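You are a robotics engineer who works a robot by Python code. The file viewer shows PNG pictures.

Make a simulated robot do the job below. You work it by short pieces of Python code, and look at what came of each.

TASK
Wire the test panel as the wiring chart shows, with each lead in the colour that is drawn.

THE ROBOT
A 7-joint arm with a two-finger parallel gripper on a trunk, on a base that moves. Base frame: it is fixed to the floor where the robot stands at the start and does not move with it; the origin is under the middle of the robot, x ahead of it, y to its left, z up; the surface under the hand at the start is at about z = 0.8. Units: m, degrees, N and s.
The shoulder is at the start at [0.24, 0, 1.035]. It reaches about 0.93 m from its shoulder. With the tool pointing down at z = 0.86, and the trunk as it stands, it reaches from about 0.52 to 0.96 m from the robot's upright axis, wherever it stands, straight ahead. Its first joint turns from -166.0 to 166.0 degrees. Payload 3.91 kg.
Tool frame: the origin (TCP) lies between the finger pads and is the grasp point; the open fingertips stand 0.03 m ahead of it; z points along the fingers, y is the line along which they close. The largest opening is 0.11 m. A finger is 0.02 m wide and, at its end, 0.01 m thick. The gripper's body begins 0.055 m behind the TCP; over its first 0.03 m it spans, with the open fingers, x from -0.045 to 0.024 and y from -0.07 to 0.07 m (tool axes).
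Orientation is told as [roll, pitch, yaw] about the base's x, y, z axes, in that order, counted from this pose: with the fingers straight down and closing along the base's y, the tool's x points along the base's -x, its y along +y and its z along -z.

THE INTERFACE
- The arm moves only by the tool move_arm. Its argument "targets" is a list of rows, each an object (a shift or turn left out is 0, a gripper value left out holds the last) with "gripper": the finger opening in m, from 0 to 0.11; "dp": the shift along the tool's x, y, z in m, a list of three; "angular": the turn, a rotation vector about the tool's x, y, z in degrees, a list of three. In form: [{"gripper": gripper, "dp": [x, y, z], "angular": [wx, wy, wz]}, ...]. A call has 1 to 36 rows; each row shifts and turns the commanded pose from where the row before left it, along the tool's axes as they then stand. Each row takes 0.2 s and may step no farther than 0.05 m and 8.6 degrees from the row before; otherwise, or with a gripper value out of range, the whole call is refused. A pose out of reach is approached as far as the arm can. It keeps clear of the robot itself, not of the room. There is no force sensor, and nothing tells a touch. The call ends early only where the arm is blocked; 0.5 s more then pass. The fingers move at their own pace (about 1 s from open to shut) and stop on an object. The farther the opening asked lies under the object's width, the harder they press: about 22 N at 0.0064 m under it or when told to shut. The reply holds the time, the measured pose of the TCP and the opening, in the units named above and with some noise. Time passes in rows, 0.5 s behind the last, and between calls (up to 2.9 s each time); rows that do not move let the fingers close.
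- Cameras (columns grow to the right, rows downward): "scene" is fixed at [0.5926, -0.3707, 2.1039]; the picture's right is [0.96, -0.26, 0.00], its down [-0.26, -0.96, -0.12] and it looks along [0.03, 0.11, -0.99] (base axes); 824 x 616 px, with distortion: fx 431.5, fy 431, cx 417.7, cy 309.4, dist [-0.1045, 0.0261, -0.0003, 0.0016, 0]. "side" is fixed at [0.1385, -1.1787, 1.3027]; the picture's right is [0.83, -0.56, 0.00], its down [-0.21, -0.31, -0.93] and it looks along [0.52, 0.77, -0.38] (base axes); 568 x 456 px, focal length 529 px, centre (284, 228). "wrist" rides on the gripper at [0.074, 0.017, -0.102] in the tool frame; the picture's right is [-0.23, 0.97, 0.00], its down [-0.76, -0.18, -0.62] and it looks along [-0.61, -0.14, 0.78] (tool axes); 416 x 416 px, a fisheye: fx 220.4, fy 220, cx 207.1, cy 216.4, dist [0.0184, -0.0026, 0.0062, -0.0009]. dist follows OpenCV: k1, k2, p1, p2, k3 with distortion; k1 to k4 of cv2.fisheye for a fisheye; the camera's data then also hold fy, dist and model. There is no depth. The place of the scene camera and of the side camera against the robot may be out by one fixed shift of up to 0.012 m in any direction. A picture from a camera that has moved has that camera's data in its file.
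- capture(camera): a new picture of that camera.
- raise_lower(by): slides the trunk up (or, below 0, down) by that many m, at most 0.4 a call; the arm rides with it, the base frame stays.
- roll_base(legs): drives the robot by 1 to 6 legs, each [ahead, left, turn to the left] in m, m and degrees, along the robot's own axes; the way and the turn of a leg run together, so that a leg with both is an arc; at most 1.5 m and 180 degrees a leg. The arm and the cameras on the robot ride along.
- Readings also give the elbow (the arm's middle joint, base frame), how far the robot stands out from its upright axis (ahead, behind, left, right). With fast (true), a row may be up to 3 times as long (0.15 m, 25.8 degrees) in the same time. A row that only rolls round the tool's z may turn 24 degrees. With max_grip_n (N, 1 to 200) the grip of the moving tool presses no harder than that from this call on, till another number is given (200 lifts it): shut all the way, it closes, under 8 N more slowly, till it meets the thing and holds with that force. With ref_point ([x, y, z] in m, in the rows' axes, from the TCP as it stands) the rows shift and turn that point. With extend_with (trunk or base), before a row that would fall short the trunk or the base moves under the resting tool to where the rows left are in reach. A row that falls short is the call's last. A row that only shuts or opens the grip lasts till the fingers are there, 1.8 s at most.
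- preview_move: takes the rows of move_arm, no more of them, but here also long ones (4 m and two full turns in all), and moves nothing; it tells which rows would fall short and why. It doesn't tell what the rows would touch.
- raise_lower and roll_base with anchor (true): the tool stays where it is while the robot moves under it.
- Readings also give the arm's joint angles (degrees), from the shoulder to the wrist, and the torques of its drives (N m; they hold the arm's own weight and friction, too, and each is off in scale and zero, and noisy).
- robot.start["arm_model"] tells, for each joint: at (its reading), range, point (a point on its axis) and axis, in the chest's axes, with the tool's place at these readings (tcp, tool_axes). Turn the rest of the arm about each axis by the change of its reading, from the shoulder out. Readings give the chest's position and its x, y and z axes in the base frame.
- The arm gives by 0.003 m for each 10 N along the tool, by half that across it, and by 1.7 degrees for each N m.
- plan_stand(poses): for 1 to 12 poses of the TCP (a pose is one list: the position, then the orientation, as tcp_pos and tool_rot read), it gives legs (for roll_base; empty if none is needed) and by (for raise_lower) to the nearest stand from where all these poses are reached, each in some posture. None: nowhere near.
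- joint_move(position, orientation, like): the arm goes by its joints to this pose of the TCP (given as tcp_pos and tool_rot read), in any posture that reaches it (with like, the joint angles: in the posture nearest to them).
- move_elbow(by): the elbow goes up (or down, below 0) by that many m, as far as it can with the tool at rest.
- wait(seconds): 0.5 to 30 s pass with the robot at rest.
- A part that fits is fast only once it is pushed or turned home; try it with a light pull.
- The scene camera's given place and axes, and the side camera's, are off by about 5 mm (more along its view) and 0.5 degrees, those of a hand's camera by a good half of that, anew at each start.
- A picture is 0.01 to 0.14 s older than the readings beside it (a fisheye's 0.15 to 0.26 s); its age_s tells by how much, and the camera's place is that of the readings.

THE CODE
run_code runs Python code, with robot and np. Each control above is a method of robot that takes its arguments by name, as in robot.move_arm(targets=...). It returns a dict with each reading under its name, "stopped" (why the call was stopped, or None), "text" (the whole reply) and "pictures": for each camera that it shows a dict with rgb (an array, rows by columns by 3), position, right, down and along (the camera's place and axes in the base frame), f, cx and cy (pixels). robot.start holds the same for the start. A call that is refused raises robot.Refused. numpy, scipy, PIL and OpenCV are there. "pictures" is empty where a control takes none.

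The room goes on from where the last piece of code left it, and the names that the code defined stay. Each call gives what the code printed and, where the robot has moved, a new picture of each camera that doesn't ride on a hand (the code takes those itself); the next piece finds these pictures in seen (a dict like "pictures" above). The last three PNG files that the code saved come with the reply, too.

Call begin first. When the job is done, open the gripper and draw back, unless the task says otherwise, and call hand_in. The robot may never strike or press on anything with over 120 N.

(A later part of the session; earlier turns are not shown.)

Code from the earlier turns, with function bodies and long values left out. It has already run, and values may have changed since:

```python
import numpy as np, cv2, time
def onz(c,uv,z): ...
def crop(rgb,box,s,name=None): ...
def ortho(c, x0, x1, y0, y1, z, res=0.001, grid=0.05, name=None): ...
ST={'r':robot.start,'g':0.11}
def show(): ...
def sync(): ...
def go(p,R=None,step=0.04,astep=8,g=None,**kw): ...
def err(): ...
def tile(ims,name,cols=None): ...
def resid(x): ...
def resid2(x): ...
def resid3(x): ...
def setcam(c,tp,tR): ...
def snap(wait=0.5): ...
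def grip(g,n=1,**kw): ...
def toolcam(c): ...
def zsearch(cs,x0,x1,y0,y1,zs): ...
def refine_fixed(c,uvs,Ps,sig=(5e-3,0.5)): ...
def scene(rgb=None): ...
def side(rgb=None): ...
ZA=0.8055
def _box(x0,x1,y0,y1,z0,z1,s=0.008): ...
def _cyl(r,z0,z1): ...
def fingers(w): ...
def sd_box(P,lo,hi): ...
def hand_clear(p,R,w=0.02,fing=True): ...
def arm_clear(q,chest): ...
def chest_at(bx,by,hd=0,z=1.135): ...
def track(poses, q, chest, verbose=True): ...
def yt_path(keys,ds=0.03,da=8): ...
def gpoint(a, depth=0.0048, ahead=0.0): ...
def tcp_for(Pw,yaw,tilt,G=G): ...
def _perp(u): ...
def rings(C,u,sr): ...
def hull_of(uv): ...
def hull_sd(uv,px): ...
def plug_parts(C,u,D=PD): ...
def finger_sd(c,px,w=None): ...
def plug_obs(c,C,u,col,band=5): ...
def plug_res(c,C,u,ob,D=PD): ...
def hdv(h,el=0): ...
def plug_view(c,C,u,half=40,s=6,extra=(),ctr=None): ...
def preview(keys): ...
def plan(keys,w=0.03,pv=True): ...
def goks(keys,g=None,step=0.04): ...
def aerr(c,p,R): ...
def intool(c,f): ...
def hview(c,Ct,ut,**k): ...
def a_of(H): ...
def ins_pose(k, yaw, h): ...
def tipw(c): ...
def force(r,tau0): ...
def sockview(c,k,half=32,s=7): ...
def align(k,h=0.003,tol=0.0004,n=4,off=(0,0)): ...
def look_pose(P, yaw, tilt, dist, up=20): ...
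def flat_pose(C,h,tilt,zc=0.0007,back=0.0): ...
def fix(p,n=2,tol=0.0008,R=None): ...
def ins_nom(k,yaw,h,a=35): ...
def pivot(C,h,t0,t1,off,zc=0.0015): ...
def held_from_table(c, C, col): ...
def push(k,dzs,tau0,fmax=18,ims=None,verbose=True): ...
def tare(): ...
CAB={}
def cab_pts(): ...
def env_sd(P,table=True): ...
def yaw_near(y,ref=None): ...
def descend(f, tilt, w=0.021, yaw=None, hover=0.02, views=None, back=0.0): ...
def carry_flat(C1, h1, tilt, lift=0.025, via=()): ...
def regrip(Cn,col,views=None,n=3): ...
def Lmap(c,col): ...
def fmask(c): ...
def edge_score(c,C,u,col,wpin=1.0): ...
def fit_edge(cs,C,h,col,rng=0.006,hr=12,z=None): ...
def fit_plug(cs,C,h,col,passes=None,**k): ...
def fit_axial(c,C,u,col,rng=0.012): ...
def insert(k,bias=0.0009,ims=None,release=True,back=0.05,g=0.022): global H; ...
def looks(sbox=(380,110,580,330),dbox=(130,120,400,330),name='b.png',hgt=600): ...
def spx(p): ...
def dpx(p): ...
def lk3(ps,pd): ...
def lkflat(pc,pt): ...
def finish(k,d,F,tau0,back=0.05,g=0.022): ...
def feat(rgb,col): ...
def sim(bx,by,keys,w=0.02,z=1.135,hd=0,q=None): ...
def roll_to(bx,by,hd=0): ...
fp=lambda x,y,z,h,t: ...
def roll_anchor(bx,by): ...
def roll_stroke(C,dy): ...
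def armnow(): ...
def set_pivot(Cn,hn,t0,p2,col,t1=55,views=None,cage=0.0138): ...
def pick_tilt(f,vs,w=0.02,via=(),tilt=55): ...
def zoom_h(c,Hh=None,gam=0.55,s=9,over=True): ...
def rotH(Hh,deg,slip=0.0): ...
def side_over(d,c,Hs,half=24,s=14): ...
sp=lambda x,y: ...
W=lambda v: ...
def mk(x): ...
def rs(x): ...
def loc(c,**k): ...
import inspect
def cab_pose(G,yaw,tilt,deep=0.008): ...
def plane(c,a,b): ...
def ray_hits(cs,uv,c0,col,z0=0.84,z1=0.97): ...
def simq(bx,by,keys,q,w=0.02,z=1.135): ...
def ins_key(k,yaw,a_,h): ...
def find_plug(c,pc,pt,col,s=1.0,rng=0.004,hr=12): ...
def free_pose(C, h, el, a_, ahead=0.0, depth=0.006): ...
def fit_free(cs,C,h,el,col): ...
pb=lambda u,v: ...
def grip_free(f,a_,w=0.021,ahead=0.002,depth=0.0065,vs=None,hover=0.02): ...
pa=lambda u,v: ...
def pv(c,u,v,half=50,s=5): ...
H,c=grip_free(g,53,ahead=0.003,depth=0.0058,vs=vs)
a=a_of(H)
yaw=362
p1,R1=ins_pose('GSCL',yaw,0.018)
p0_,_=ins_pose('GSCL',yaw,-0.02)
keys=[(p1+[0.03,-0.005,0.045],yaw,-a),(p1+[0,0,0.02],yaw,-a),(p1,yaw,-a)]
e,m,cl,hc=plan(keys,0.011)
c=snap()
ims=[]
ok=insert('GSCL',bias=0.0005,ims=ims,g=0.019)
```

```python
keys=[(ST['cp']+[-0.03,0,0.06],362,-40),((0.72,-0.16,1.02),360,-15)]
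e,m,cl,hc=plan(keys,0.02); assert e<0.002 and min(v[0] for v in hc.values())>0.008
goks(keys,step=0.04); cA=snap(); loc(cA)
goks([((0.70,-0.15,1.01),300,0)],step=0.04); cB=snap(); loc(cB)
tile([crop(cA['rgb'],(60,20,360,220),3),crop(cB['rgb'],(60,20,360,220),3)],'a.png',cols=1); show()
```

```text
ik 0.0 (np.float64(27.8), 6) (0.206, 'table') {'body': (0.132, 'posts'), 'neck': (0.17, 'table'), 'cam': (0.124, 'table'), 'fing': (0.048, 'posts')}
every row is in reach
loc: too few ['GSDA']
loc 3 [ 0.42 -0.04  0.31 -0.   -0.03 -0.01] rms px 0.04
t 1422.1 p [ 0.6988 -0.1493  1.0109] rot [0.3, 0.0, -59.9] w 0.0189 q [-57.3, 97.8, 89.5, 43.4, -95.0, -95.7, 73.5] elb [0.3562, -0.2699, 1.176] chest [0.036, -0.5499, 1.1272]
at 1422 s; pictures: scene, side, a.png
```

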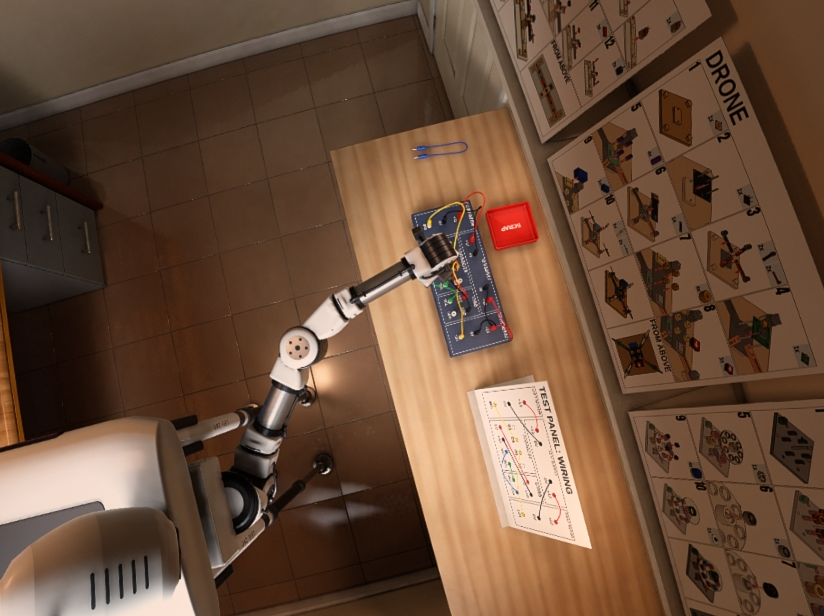

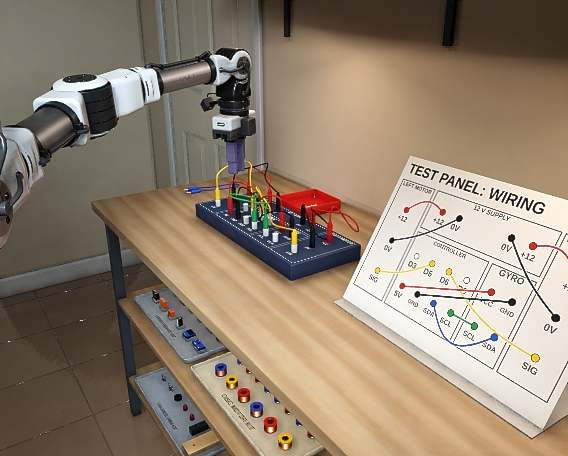

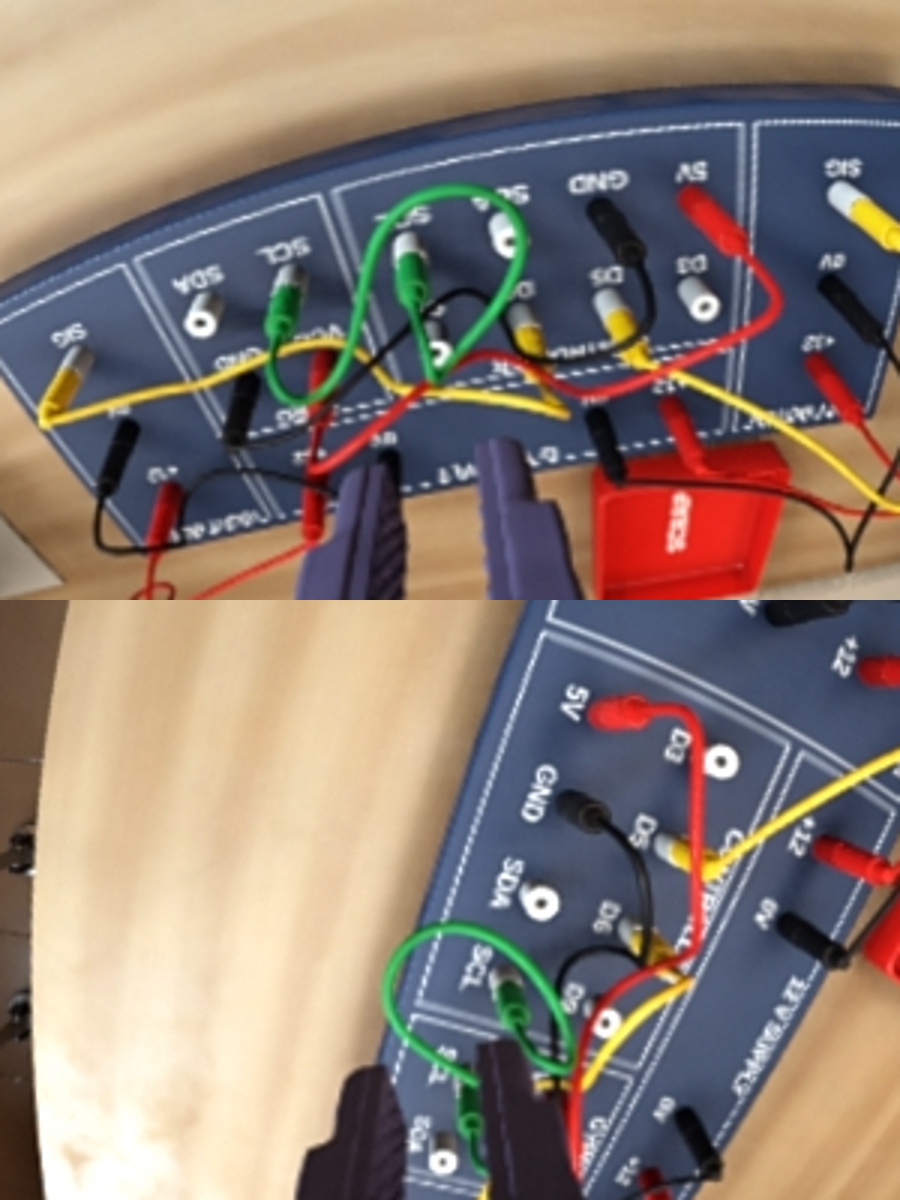

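```python
LP=[]
for uv in [(440,380),(480,330),(512,280),(522,240),(500,203),(450,189),(400,210),(370,260),(355,330),(330,395),(290,390)]:
    P,s=ray_hits([cB],(np.array(uv)+.5)/3-.5+[60,20],cA,'g',0.895,0.945); LP.append(P); print(uv,P,round(s,2))
```

```text
(440, 380) [ 0.7431 -0.1597  0.9295] 0.3
(480, 330) [ 0.7219 -0.144   0.9395] 0.29
(512, 280) [ 0.719  -0.1314  0.919 ] 0.31
(522, 240) [ 0.7047 -0.1268  0.9225] 0.31
(500, 203) [ 0.6941 -0.1306  0.917 ] 0.29
(450, 189) [ 0.6849 -0.1434  0.9225] 0.27
(400, 210) [ 0.6873 -0.1578  0.9235] 0.27
(370, 260) [ 0.7018 -0.1705  0.9195] 0.31
(355, 330) [ 0.7185 -0.1798  0.929 ] 0.33
code121:7: RuntimeWarning: Mean of empty slice.
  return P[k].mean(0),float(s[i])
numpy/_core/_methods.py:136: RuntimeWarning: invalid value encountered in divide
  ret = um.true_divide(
(330, 395) [nan nan nan] -0.03
(290, 390) [ 0.7326 -0.2056  0.9305] 0.12
at 1422 s; pictures: none, as the robot has not moved
```

```python
goks([((0.66,-0.17,1.01),290,0)],step=0.04); roll_anchor(-0.05,-0.35)
G=np.array([0.6855,-0.146,0.921]); p=G+[0,0,0.03-0.008]; dz=p[2]-G[2]
keys=[(p+[0,0,0.04],278,0),(p,278,0)]
k2=[(np.array([0.69,-0.16,0.965+dz]),275,0),(np.array([0.74,-0.18,0.995+dz]),272,0),(np.array([0.80,-0.19,0.975+dz]),270,0),(np.array([0.83,-0.19,0.935+dz]),270,0)]
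e,m,cl,hc=plan(keys+k2,0.022); assert e<0.002 and min(v[0] for v in hc.values())>0.008
goks(keys,g=0.022,step=0.02); c=snap(); v=[crop(c['rgb'],(100,60,316,276),2)]
grip(0.0,max_grip_n=8); c=snap(); print(c['w']); v.append(crop(c['rgb'],(100,60,316,276),2))
if 0.0015<c['w']<0.005:
    goks(k2,step=0.012); c=snap(); v.append(crop(c['rgb'],(40,0,376,336),432/336))
tile(v,'a.png'); looks((330,170,560,420),(150,130,390,310))
```

```text
base [-0.0456, -0.3482, -0.4] [-0.4 -2.4  1. ]
ik 0.0 (np.float64(20.8), 6) (0.172, 'cable') {'body': (0.067, 'cable'), 'neck': (0.128, 'cable'), 'cam': (0.116, 'cable'), 'fing': (0.032, 'posts')}
every row is in reach
0.0026
at 1439 s; pictures: scene, side, a.png, b.png
```

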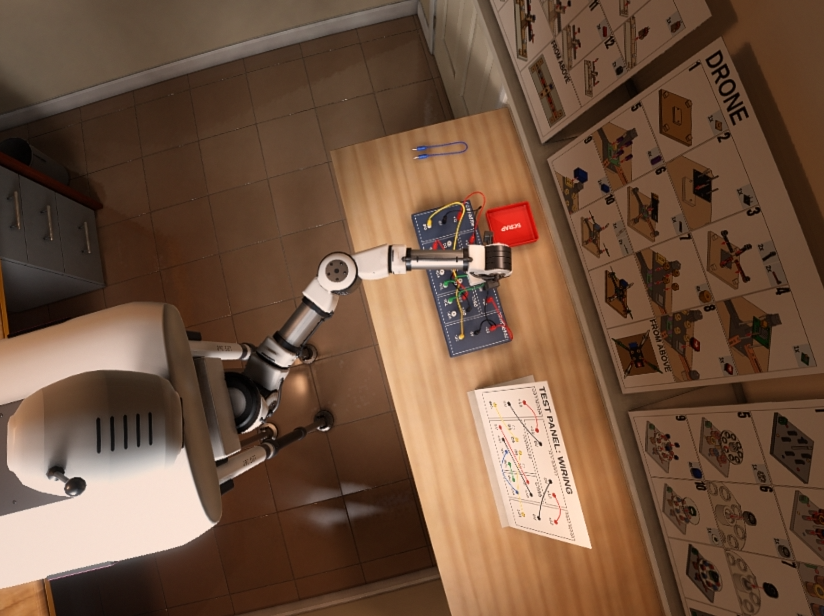

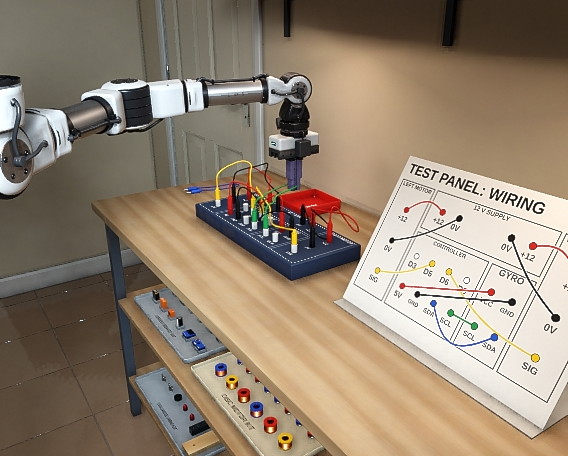

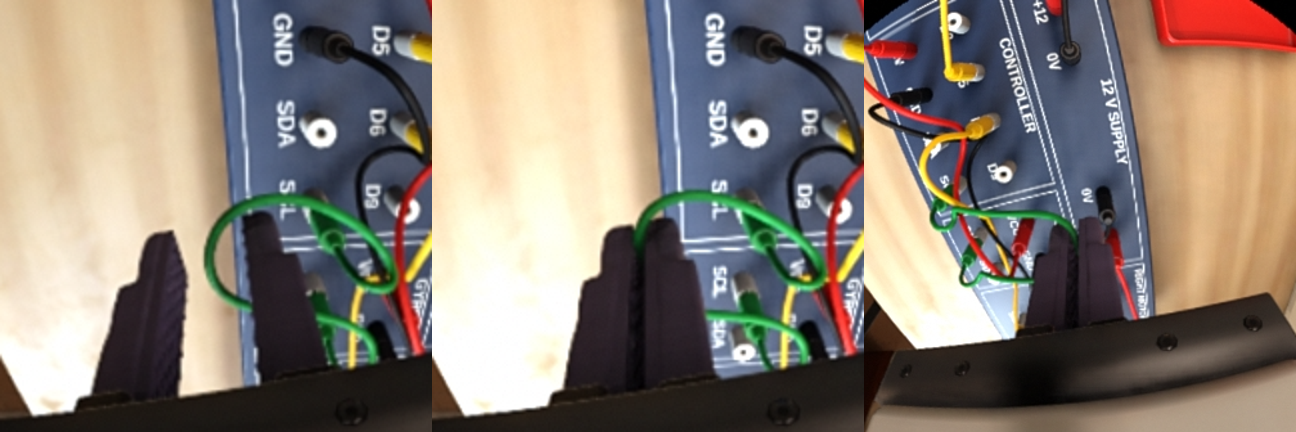

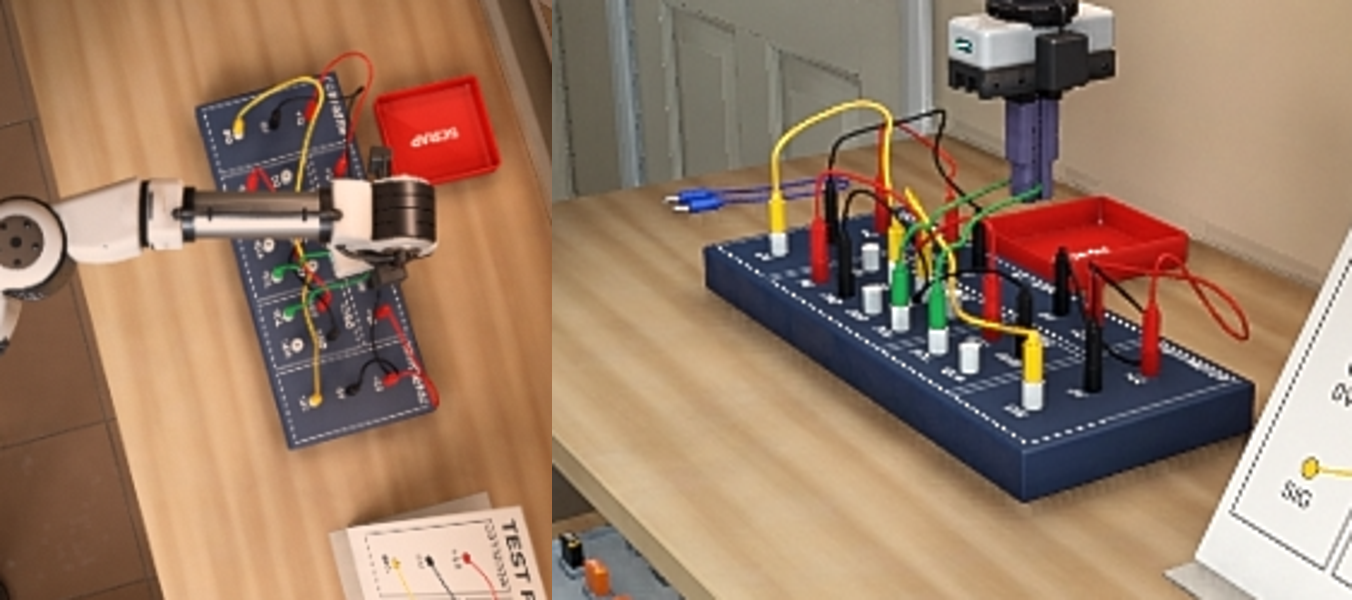

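```python
go(ST['cp']+[0.004,0,-0.012],step=0.006); grip(0.012,max_grip_n=200); go(ST['cp']+[0,0,0.03],step=0.01); go(ST['cp']+[-0.01,0,0.06],step=0.02)
goks([((0.70,-0.18,1.06),340,-10)],g=0.02,step=0.04); c=snap(1.5); crop(c['rgb'],(40,0,376,220),2.7).save('a.png'); looks((330,170,560,420),(150,130,390,310))
```

```text
at 1448 s; pictures: scene, side, a.png, b.png
```

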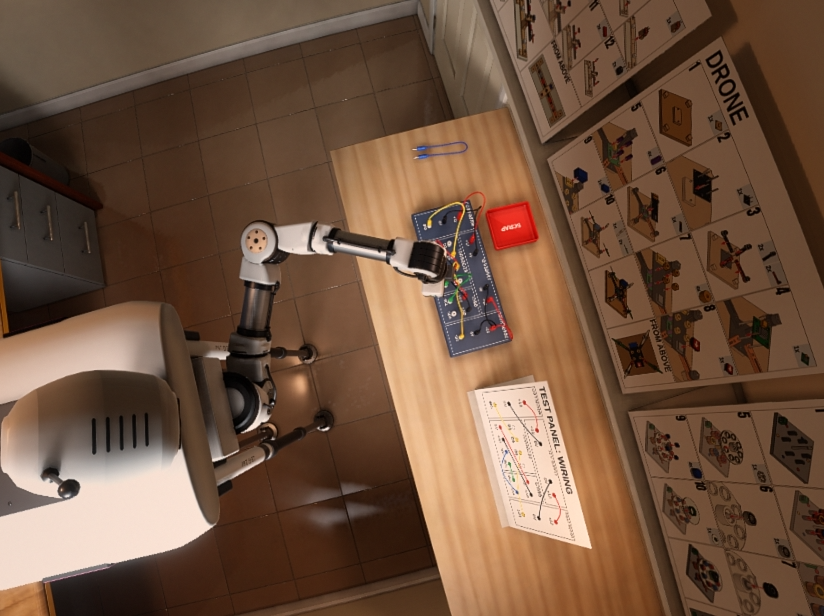

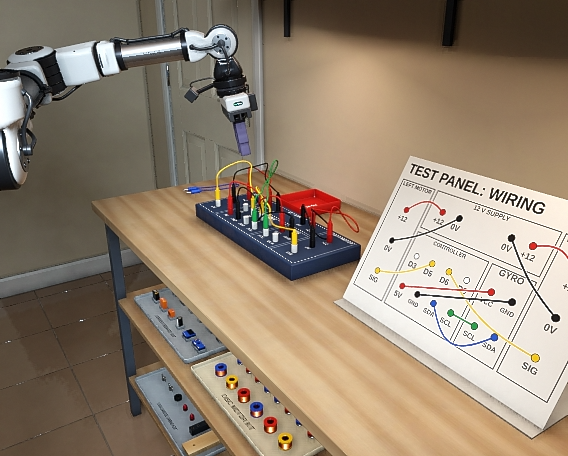

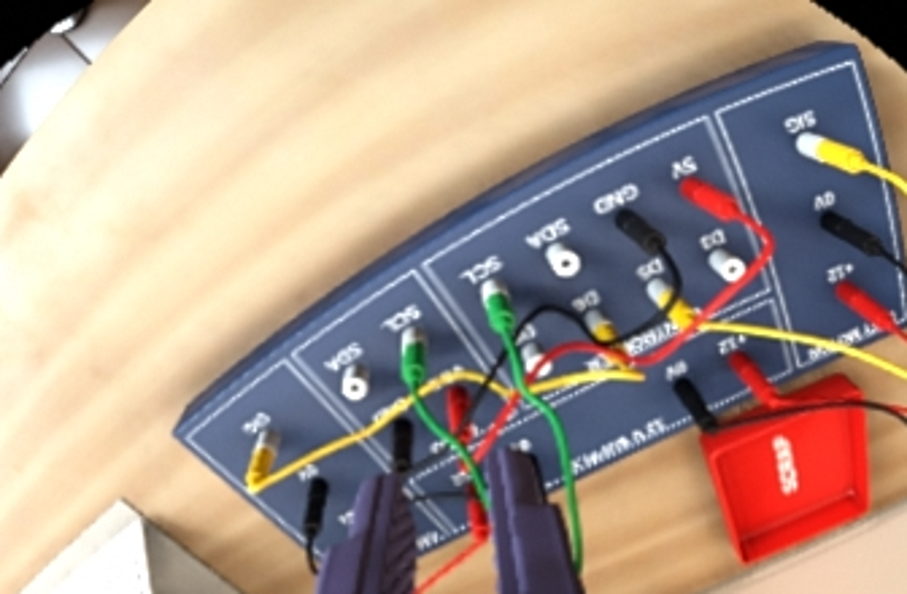

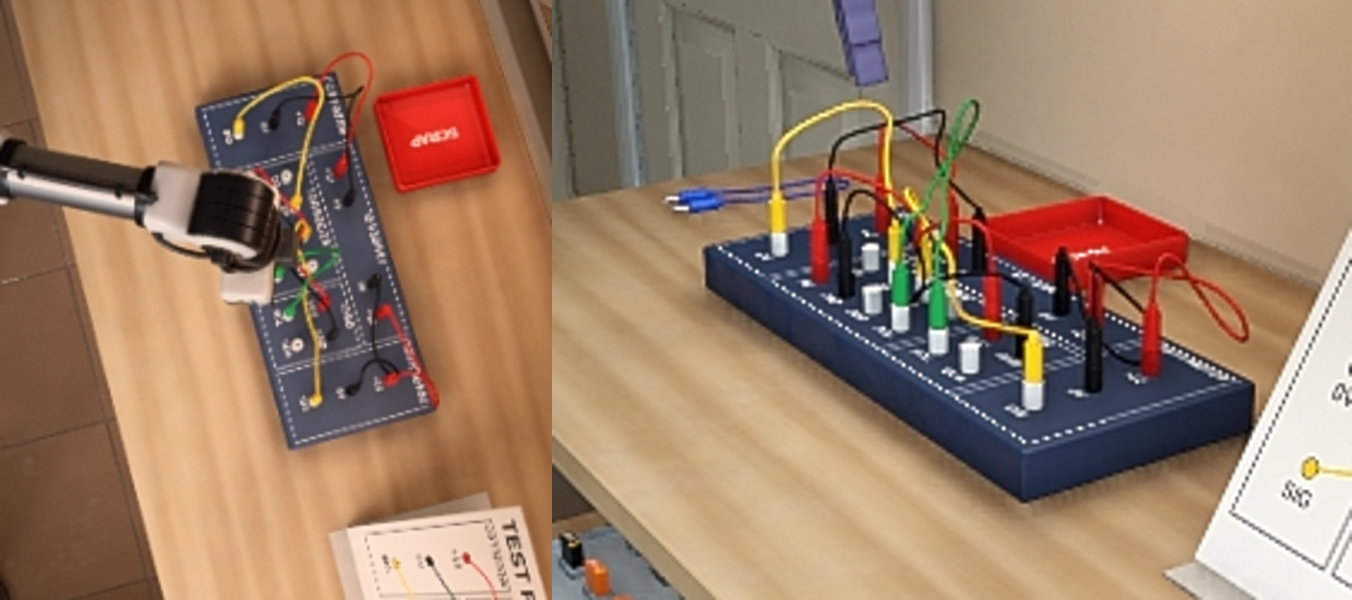

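```python
CAB['g1']=[[0.734,-0.165,0.895],[0.75,-0.165,0.93],[0.78,-0.16,0.97],[0.79,-0.18,1.0],[0.775,-0.205,0.96],[0.745,-0.21,0.92],[0.734,-0.216,0.895]]
sc=seen['scene']; ortho(sc,0.70,0.98,0.15,0.40,ZA,res=0.0005,name='a.png')
q=np.array(ST['r']['joint angles'])
for t in (30,38):
    p,R=flat_pose(np.array([0.785,0.25,ZA]),182,t)
    kb=[((0.70,0.15,1.0),350,-5),(p+[0,0,0.05],362,t-10),(p,362,t),(p+[0,0,0.05],362,t-10),((0.66,0.15,0.92),365,-10),((0.62,-0.05,0.92),365,-30)]
    for bx,by in ((-0.02,0.0),(0.06,0.0),(0.06,0.15),(0.06,0.3),(0.0,0.3)):
        qs=simq(bx,by,kb,q)
```

```text
(-0.02, 0.0) 0.0 1.4421 (np.float64(0.0), 1) (-0.002, 'cable') {'body': (0.057, 'table'), 'neck': (0.105, 'table'), 'cam': (0.147, 'table'), 'fing': (0.059, 'panel')}
(0.06, 0.0) 0.0 0.0672 (np.float64(0.0), 4) (0.142, 'cable') {'body': (0.057, 'table'), 'neck': (0.105, 'table'), 'cam': (0.147, 'table'), 'fing': (0.059, 'panel')}
(0.06, 0.15) 0.0 0.0 (np.float64(3.1), 4) (0.142, 'cable') {'body': (0.057, 'table'), 'neck': (0.105, 'table'), 'cam': (0.147, 'table'), 'fing': (0.059, 'panel')}
(0.06, 0.3) 0.0 0.0 (np.float64(15.3), 4) (0.142, 'cable') {'body': (0.057, 'table'), 'neck': (0.105, 'table'), 'cam': (0.147, 'table'), 'fing': (0.059, 'panel')}
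(0.0, 0.3) 0.0 0.0 (np.float64(12.3), 6) (0.142, 'cable') {'body': (0.057, 'table'), 'neck': (0.105, 'table'), 'cam': (0.147, 'table'), 'fing': (0.059, 'panel')}
(-0.02, 0.0) 0.0 0.0366 (np.float64(0.0), 6) (0.134, 'cable') {'body': (0.046, 'table'), 'neck': (0.09, 'table'), 'cam': (0.148, 'table'), 'fing': (0.059, 'panel')}
(0.06, 0.0) 0.0 0.0672 (np.float64(0.0), 4) (0.127, 'wall') {'body': (0.046, 'table'), 'neck': (0.09, 'table'), 'cam': (0.148, 'table'), 'fing': (0.059, 'panel')}
(0.06, 0.15) 0.0 0.0 (np.float64(3.1), 4) (0.127, 'wall') {'body': (0.046, 'table'), 'neck': (0.09, 'table'), 'cam': (0.148, 'table'), 'fing': (0.059, 'panel')}
(0.06, 0.3) 0.0 0.0 (np.float64(10.8), 6) (0.127, 'wall') {'body': (0.046, 'table'), 'neck': (0.09, 'table'), 'cam': (0.148, 'table'), 'fing': (0.059, 'panel')}
(0.0, 0.3) 0.0 0.0 (np.float64(4.6), 6) (0.127, 'wall') {'body': (0.046, 'table'), 'neck': (0.09, 'table'), 'cam': (0.148, 'table'), 'fing': (0.059, 'panel')}
at 1448 s; pictures: a.png
```

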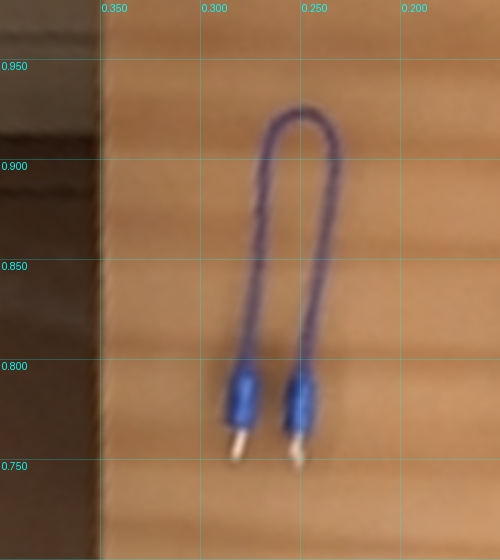

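```python
print(onz(sc,[(170,78),(415,14)],0.0))
keys=[((0.62,-0.36,1.08),360,-5)]
e,m,cl,hc=plan(keys,0.02); assert e<0.002 and min(v[0] for v in hc.values())>0.01
goks(keys,step=0.04); roll_to(0.04,0.3); sync(); show()
keys=[((0.76,0.28,0.97),358,5),((0.785,0.27,0.895),358,18)]
e,m,cl,hc=plan(keys,0.02); assert e<0.002 and min(v[0] for v in hc.values())>0.012
goks(keys,g=0.024,step=0.04); c=snap(); crop(c['rgb'],(100,60,316,276),4).save('a.png'); show()
```

```text
[[-0.3418  1.4959  0.    ]
 [ 1.0814  1.4866  0.    ]]
ik 0.0 (np.float64(20.6), 6) (0.235, 'cable') {'body': (0.134, 'cable'), 'neck': (0.191, 'cable'), 'cam': (0.226, 'cable'), 'fing': (0.087, 'cable')}
every row is in reach
[0.0254, 0.296, 0.8] [0.1668, 0.2983, 1.1379] [0.708, 0.34, 0.35, 0.34]
t 1454.6 p [0.6957 0.2989 1.0802] rot [0.1, -5.1, 0.8] w 0.0205 q [-61.0, 108.5, 77.7, 117.0, -107.7, -89.5, -58.2] elb [0.4553, 0.5857, 1.2594] chest [0.1668, 0.2983, 1.1379]
ik 0.0 (np.float64(19.6), 6) (0.202, 'wall') {'body': (0.132, 'cable'), 'neck': (0.179, 'cable'), 'cam': (0.203, 'table'), 'fing': (0.172, 'panel')}
every row is in reach
t 1457.3 p [0.7852 0.2702 0.8962] rot [-0.2, 17.9, -2.0] w 0.0242 q [-37.2, 92.8, 99.5, 83.7, -106.1, -94.0, -42.4] elb [0.5736, 0.4929, 1.1445] chest [0.1669, 0.2992, 1.1328]
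at 1457 s; pictures: scene, side, a.png
```

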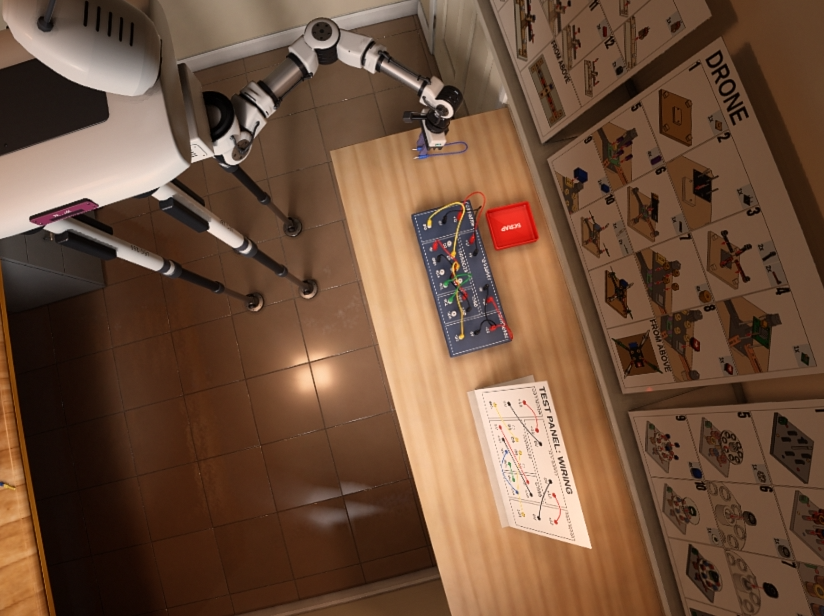

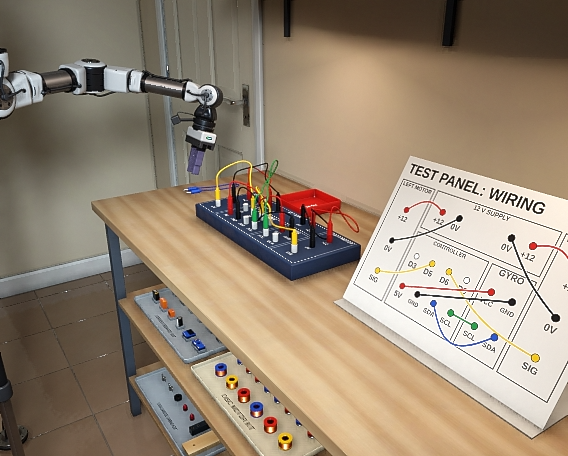

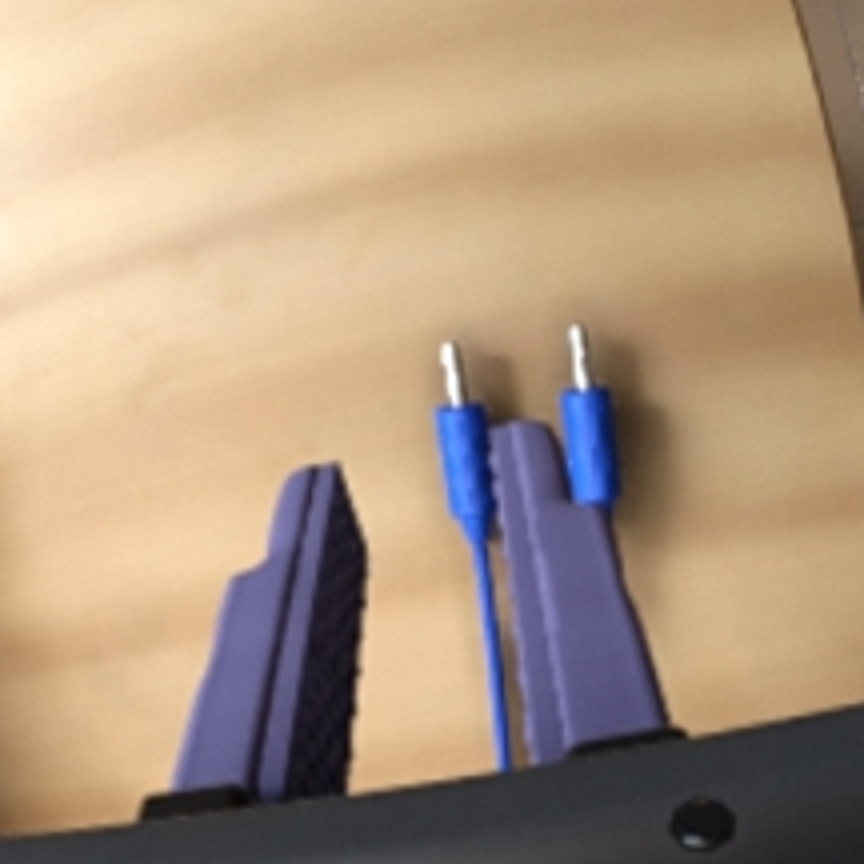

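```python
f=find_plug(c,(400+466,240+460),(400+449,240+342),'b',s=4); vs=[plug_view(c,f['C'],f['u'])]
t=33; p,R=flat_pose(f['C'],f['h'],t); yw=yaw_near(f['h']+180)
e,m,cl,hc=plan([(p+[0,0,0.03],yw,t),(p,yw,t)],0.02); assert e<0.002
goks([(p+[0,0,0.025],yw,t)],g=0.02,step=0.02); c=snap(); f=fit_plug([c],f['C'],f['h'],'b',rng=0.004,hr=6); print(f); f['el']=0
H,c=grip_free(f,90-t,w=0.02,ahead=0.004,depth=0.0049,vs=vs,hover=0.015)
H=held_from_table(c,f['C'],'b'); print(a_of(H)); vs.append(hview(c,H['C'],H['u'])); tile(vs,'a1.png'); show()
```

```text
guess [0.7826 0.2736 0.8055] 173.7 fit [0.7829 0.2727 0.8055] 173.4 -0.71
ik 0.0 (np.float64(9.7), 6) (0.143, 'table') {'body': (0.053, 'table'), 'neck': (0.099, 'table'), 'cam': (0.148, 'table'), 'fing': (0.165, 'panel')}
every row is in reach
{'C': array([0.7818, 0.2728, 0.8055]), 'h': 174.69282535764557, 'u': array([-0.9957,  0.0925,  0.    ]), 'rms': -0.6894598693412556, 'col': 'b'}
ik 0.0 (np.float64(10.9), 6) (0.143, 'table') {'body': (0.053, 'table'), 'neck': (0.099, 'table'), 'cam': (0.148, 'table'), 'fing': (0.166, 'panel')}
every row is in reach
corner z 0.7999 err [ 1.4  0.1 -0.7]
w 0.0102
axial -1.0 q 0.36 Ct [-0.0033  0.      0.0278] depth 5.5 ahead 4.4
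57.025765995221086
t 1463.3 p [0.7944 0.2718 0.8307] rot [0.1, 33.0, -5.4] w 0.0102 q [-26.2, 84.1, 104.0, 61.6, -107.4, -103.9, -29.4] elb [0.6038, 0.4326, 1.0945] chest [0.1674, 0.2997, 1.1409]
at 1463 s; pictures: scene, side, a1.png
```

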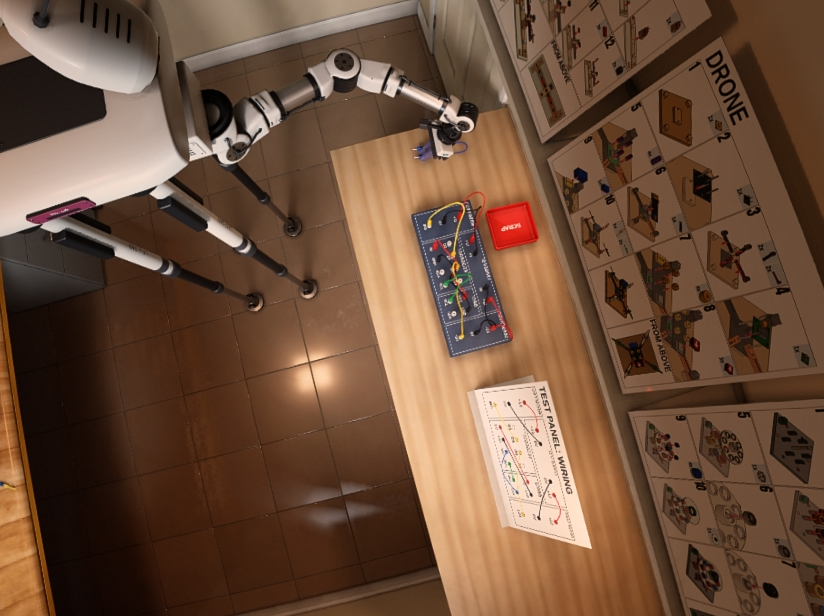

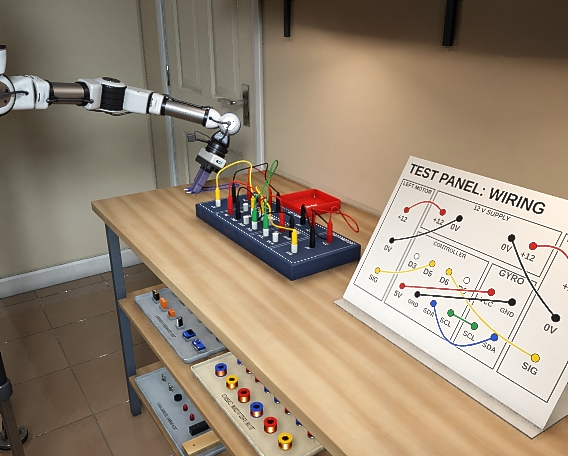

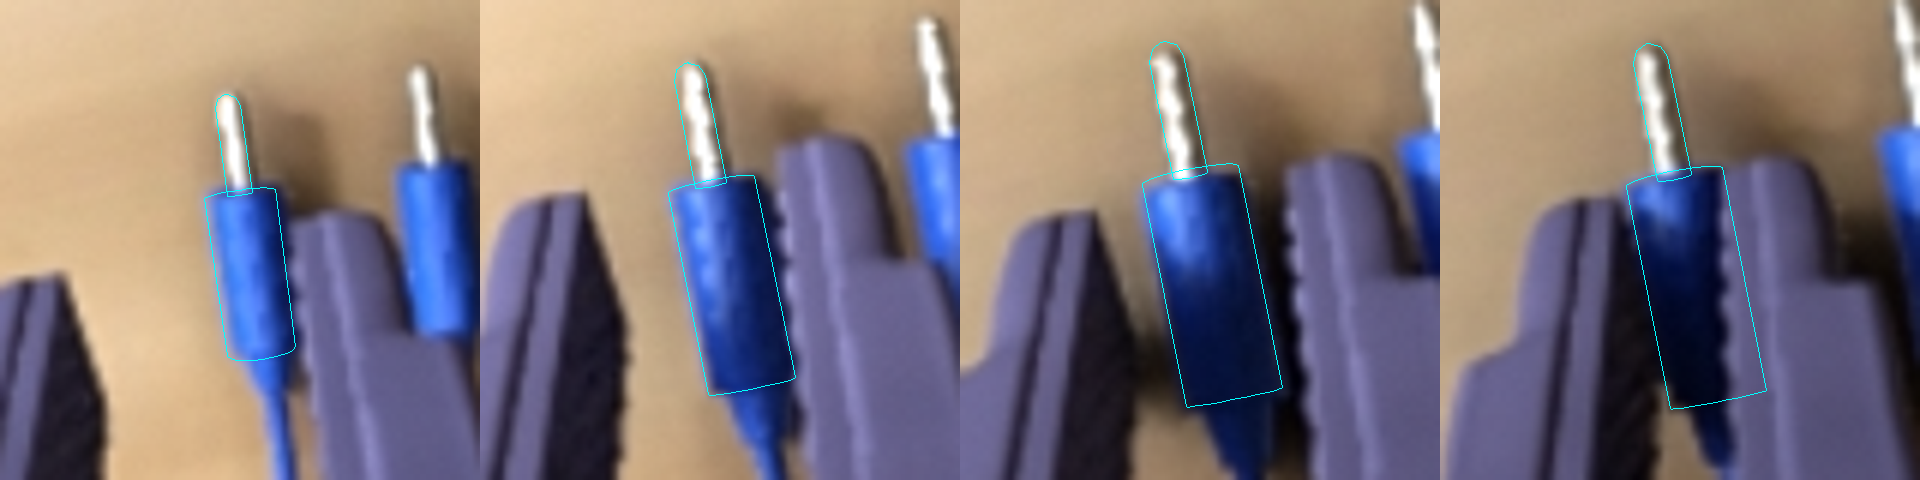

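```python
keys=[(ST['cp']+[0,-0.003,0.03],355,30),((0.74,0.21,0.885),370,20),((0.66,0.15,0.89),390,10),((0.61,0.06,0.89),405,0)]
e,m,cl,hc=plan(keys,0.011); assert e<0.002 and min(v[0] for v in hc.values())>0.012
goks(keys,step=0.02); show(); looks((330,110,560,360),(90,140,330,320))
```

```text
ik 0.0 (np.float64(12.0), 6) (0.149, 'wall') {'body': (0.058, 'cable'), 'neck': (0.113, 'cable'), 'cam': (0.162, 'table'), 'fing': (0.049, 'panel')}
every row is in reach
t 1469.2 p [0.6109 0.0596 0.89  ] rot [0.0, 0.0, 44.7] w 0.0 q [-23.2, 91.2, 99.9, 119.5, -86.2, -80.9, -140.4] elb [0.6112, 0.4177, 1.1548] chest [0.1666, 0.2976, 1.1544]
at 1469 s; pictures: scene, side, b.png
```

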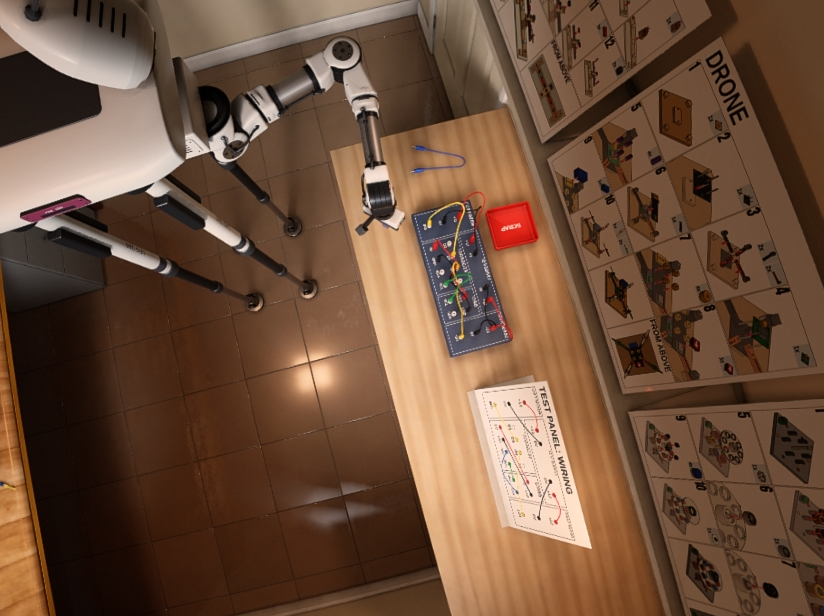

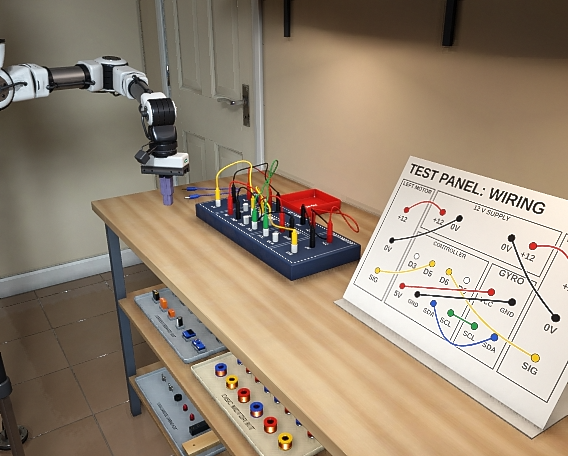

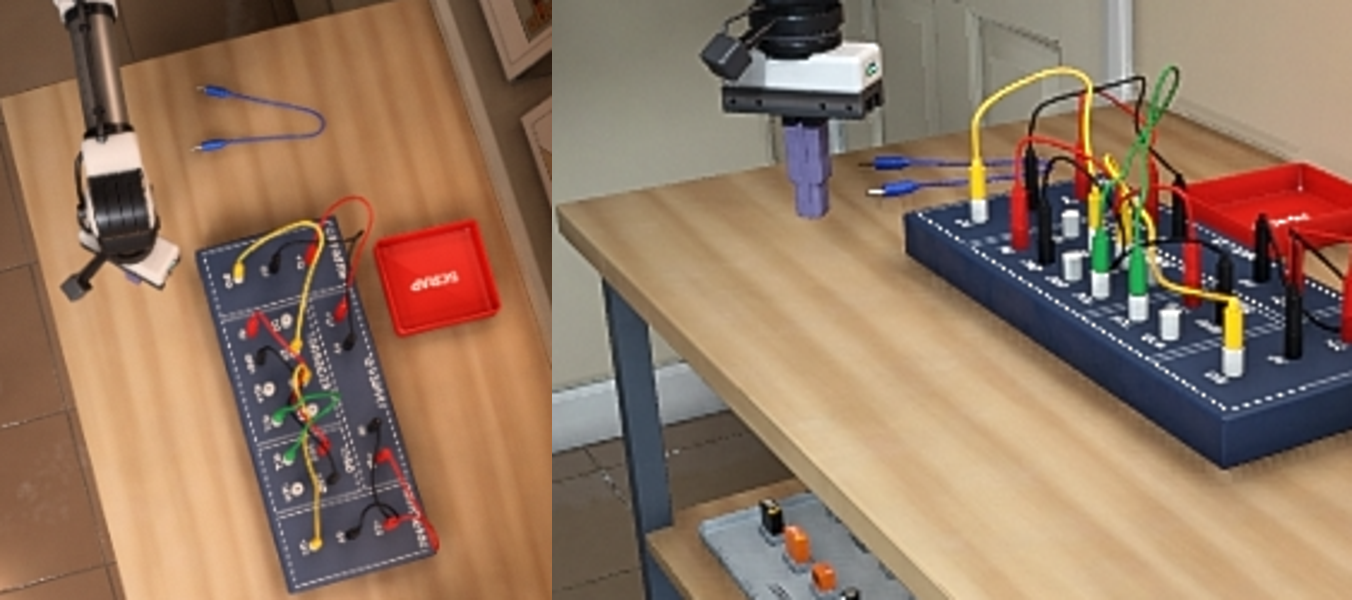

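```python
keys=[((0.68,0.15,0.93),385,0),((0.765,0.225,0.895),360,18)]
e,m,cl,hc=plan(keys,0.024); assert e<0.002 and min(v[0] for v in hc.values())>0.012
goks(keys,g=0.024,step=0.04); c=snap(); crop(c['rgb'],(100,60,316,276),4).save('a.png'); show()
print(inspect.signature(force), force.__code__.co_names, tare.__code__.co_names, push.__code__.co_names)
```

```text
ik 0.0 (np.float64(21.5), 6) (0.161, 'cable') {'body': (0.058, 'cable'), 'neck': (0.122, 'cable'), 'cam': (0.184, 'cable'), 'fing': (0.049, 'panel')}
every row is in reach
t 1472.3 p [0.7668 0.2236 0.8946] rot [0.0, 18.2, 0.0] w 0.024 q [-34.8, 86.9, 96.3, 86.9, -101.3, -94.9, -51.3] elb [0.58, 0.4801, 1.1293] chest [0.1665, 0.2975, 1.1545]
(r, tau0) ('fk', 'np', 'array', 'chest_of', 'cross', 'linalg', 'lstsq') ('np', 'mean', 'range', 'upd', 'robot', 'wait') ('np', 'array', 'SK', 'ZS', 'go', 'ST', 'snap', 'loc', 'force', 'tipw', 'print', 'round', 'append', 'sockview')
at 1472 s; pictures: scene, side, a.png
```

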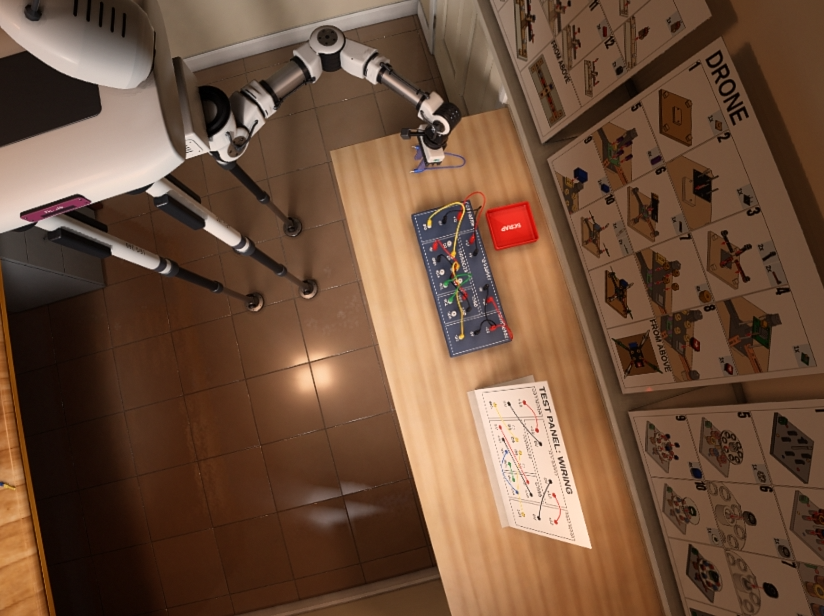

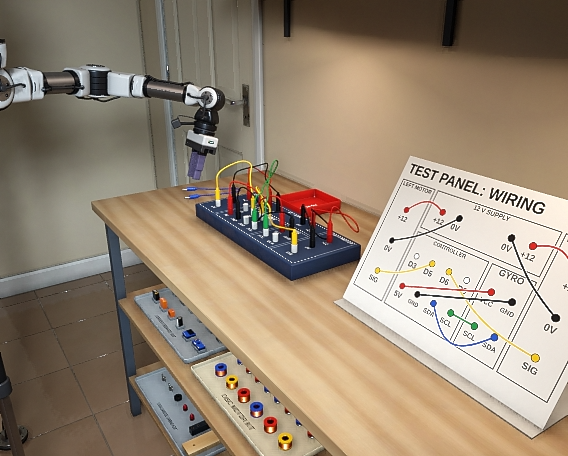

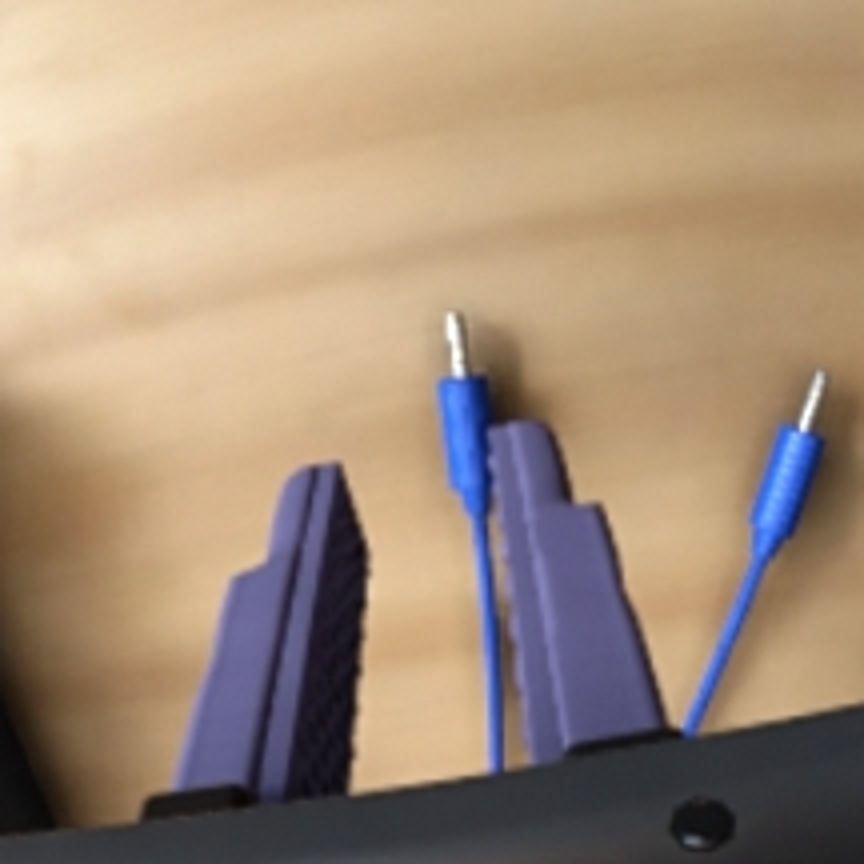

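```python
f=find_plug(c,(400+467,240+432),(400+453,240+311),'b',s=4); vs=[]
t=34; p,R=flat_pose(f['C'],f['h'],t); yw=yaw_near(f['h']+180)
e,m,cl,hc=plan([(p+[0,0,0.03],yw,t),(p,yw,t)],0.02); assert e<0.002
goks([(p+[0,0,0.02],yw,t)],g=0.02,step=0.02); c=snap(); f=fit_plug([c],f['C'],f['h'],'b',rng=0.004,hr=6); print(f); f['el']=0
p,R,t=free_pose(f['C'],f['h'],0,90-t,0.003,0.0049); off=ST['cp']-c['P']
go(p+off+[0,0,0.008],R,step=0.006); go(p+off+[0,0,0.004],R,step=0.004); ST['yt']=(yaw_near(f['h']+180),t); tau0=tare()
for i in range(9):
    go(ST['cp']+[0,0,-0.0012],step=0.004); c=snap(); F=force(ST['r'],tau0); zc=min((c['P']+c['R']@[x,0,0.03])[2] for x in(-.01,.01)); print(i,'cmd z',round(ST['cp'][2],4),'corner',round(zc,4),'F',np.round(F,1))
    if F[2]>3.0: break
vs.append(plug_view(c,f['C'],f['u'])); tile(vs,'a1.png')
```

```text
guess [0.7569 0.2298 0.8055] 174.1 fit [0.7573 0.2299 0.8055] 176.2 -0.66
ik 0.0 (np.float64(12.2), 6) (0.111, 'cable') {'body': (0.052, 'table'), 'neck': (0.097, 'table'), 'cam': (0.148, 'table'), 'fing': (0.124, 'panel')}
every row is in reach
{'C': array([0.7568, 0.2302, 0.8055]), 'h': 175.44739422681624, 'u': array([-0.9968,  0.0794,  0.    ]), 'rms': -0.7313228101284293, 'col': 'b'}
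0 cmd z 0.8321 corner 0.8031 F [0.1 0.1 0.4]
1 cmd z 0.8309 corner 0.8005 F [0.3 0.  0.4]
2 cmd z 0.8297 corner 0.8 F [ 0.8 -0.1  1. ]
3 cmd z 0.8285 corner 0.7999 F [0.4 0.1 5.1]
at 1481 s; pictures: scene, side, a1.png
```

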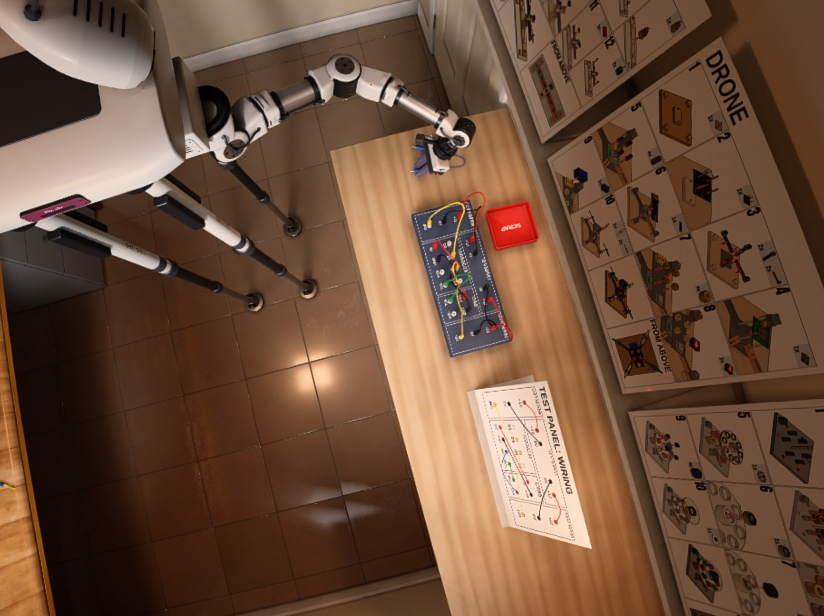

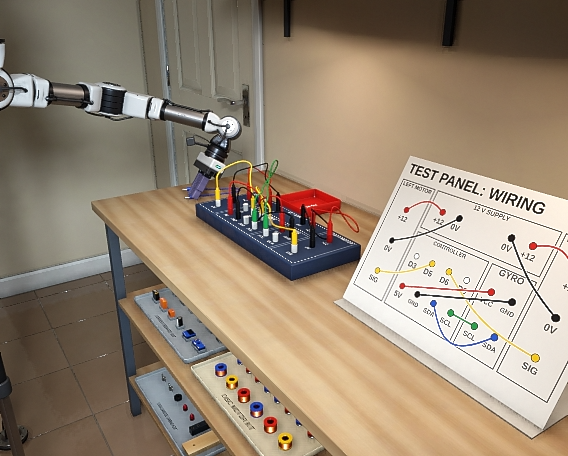

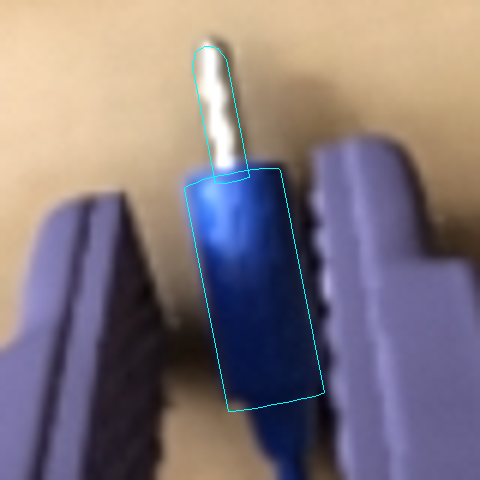

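```python
go(ST['cp']+[0,0,0.0012],step=0.004); grip(0.0,max_grip_n=200); c=snap(); print('w',c['w'])
H=held_from_table(c,f['C'],'b'); vs=[hview(c,H['C'],H['u'])]
go(ST['cp']+[0,0,0.008],step=0.004)
for i in range(3):
    c=snap(1.5); print('w',c['w']); vs.append(hview(c,H['C'],H['u']))
tile(vs,'a1.png')
```

```text
w 0.0103
axial 1.6 q 0.30 Ct [-0.0038  0.      0.028 ] depth 5.1 ahead 4.0
w 0.0103
w 0.0103
w 0.0103
at 1487 s; pictures: scene, side, a1.png
```

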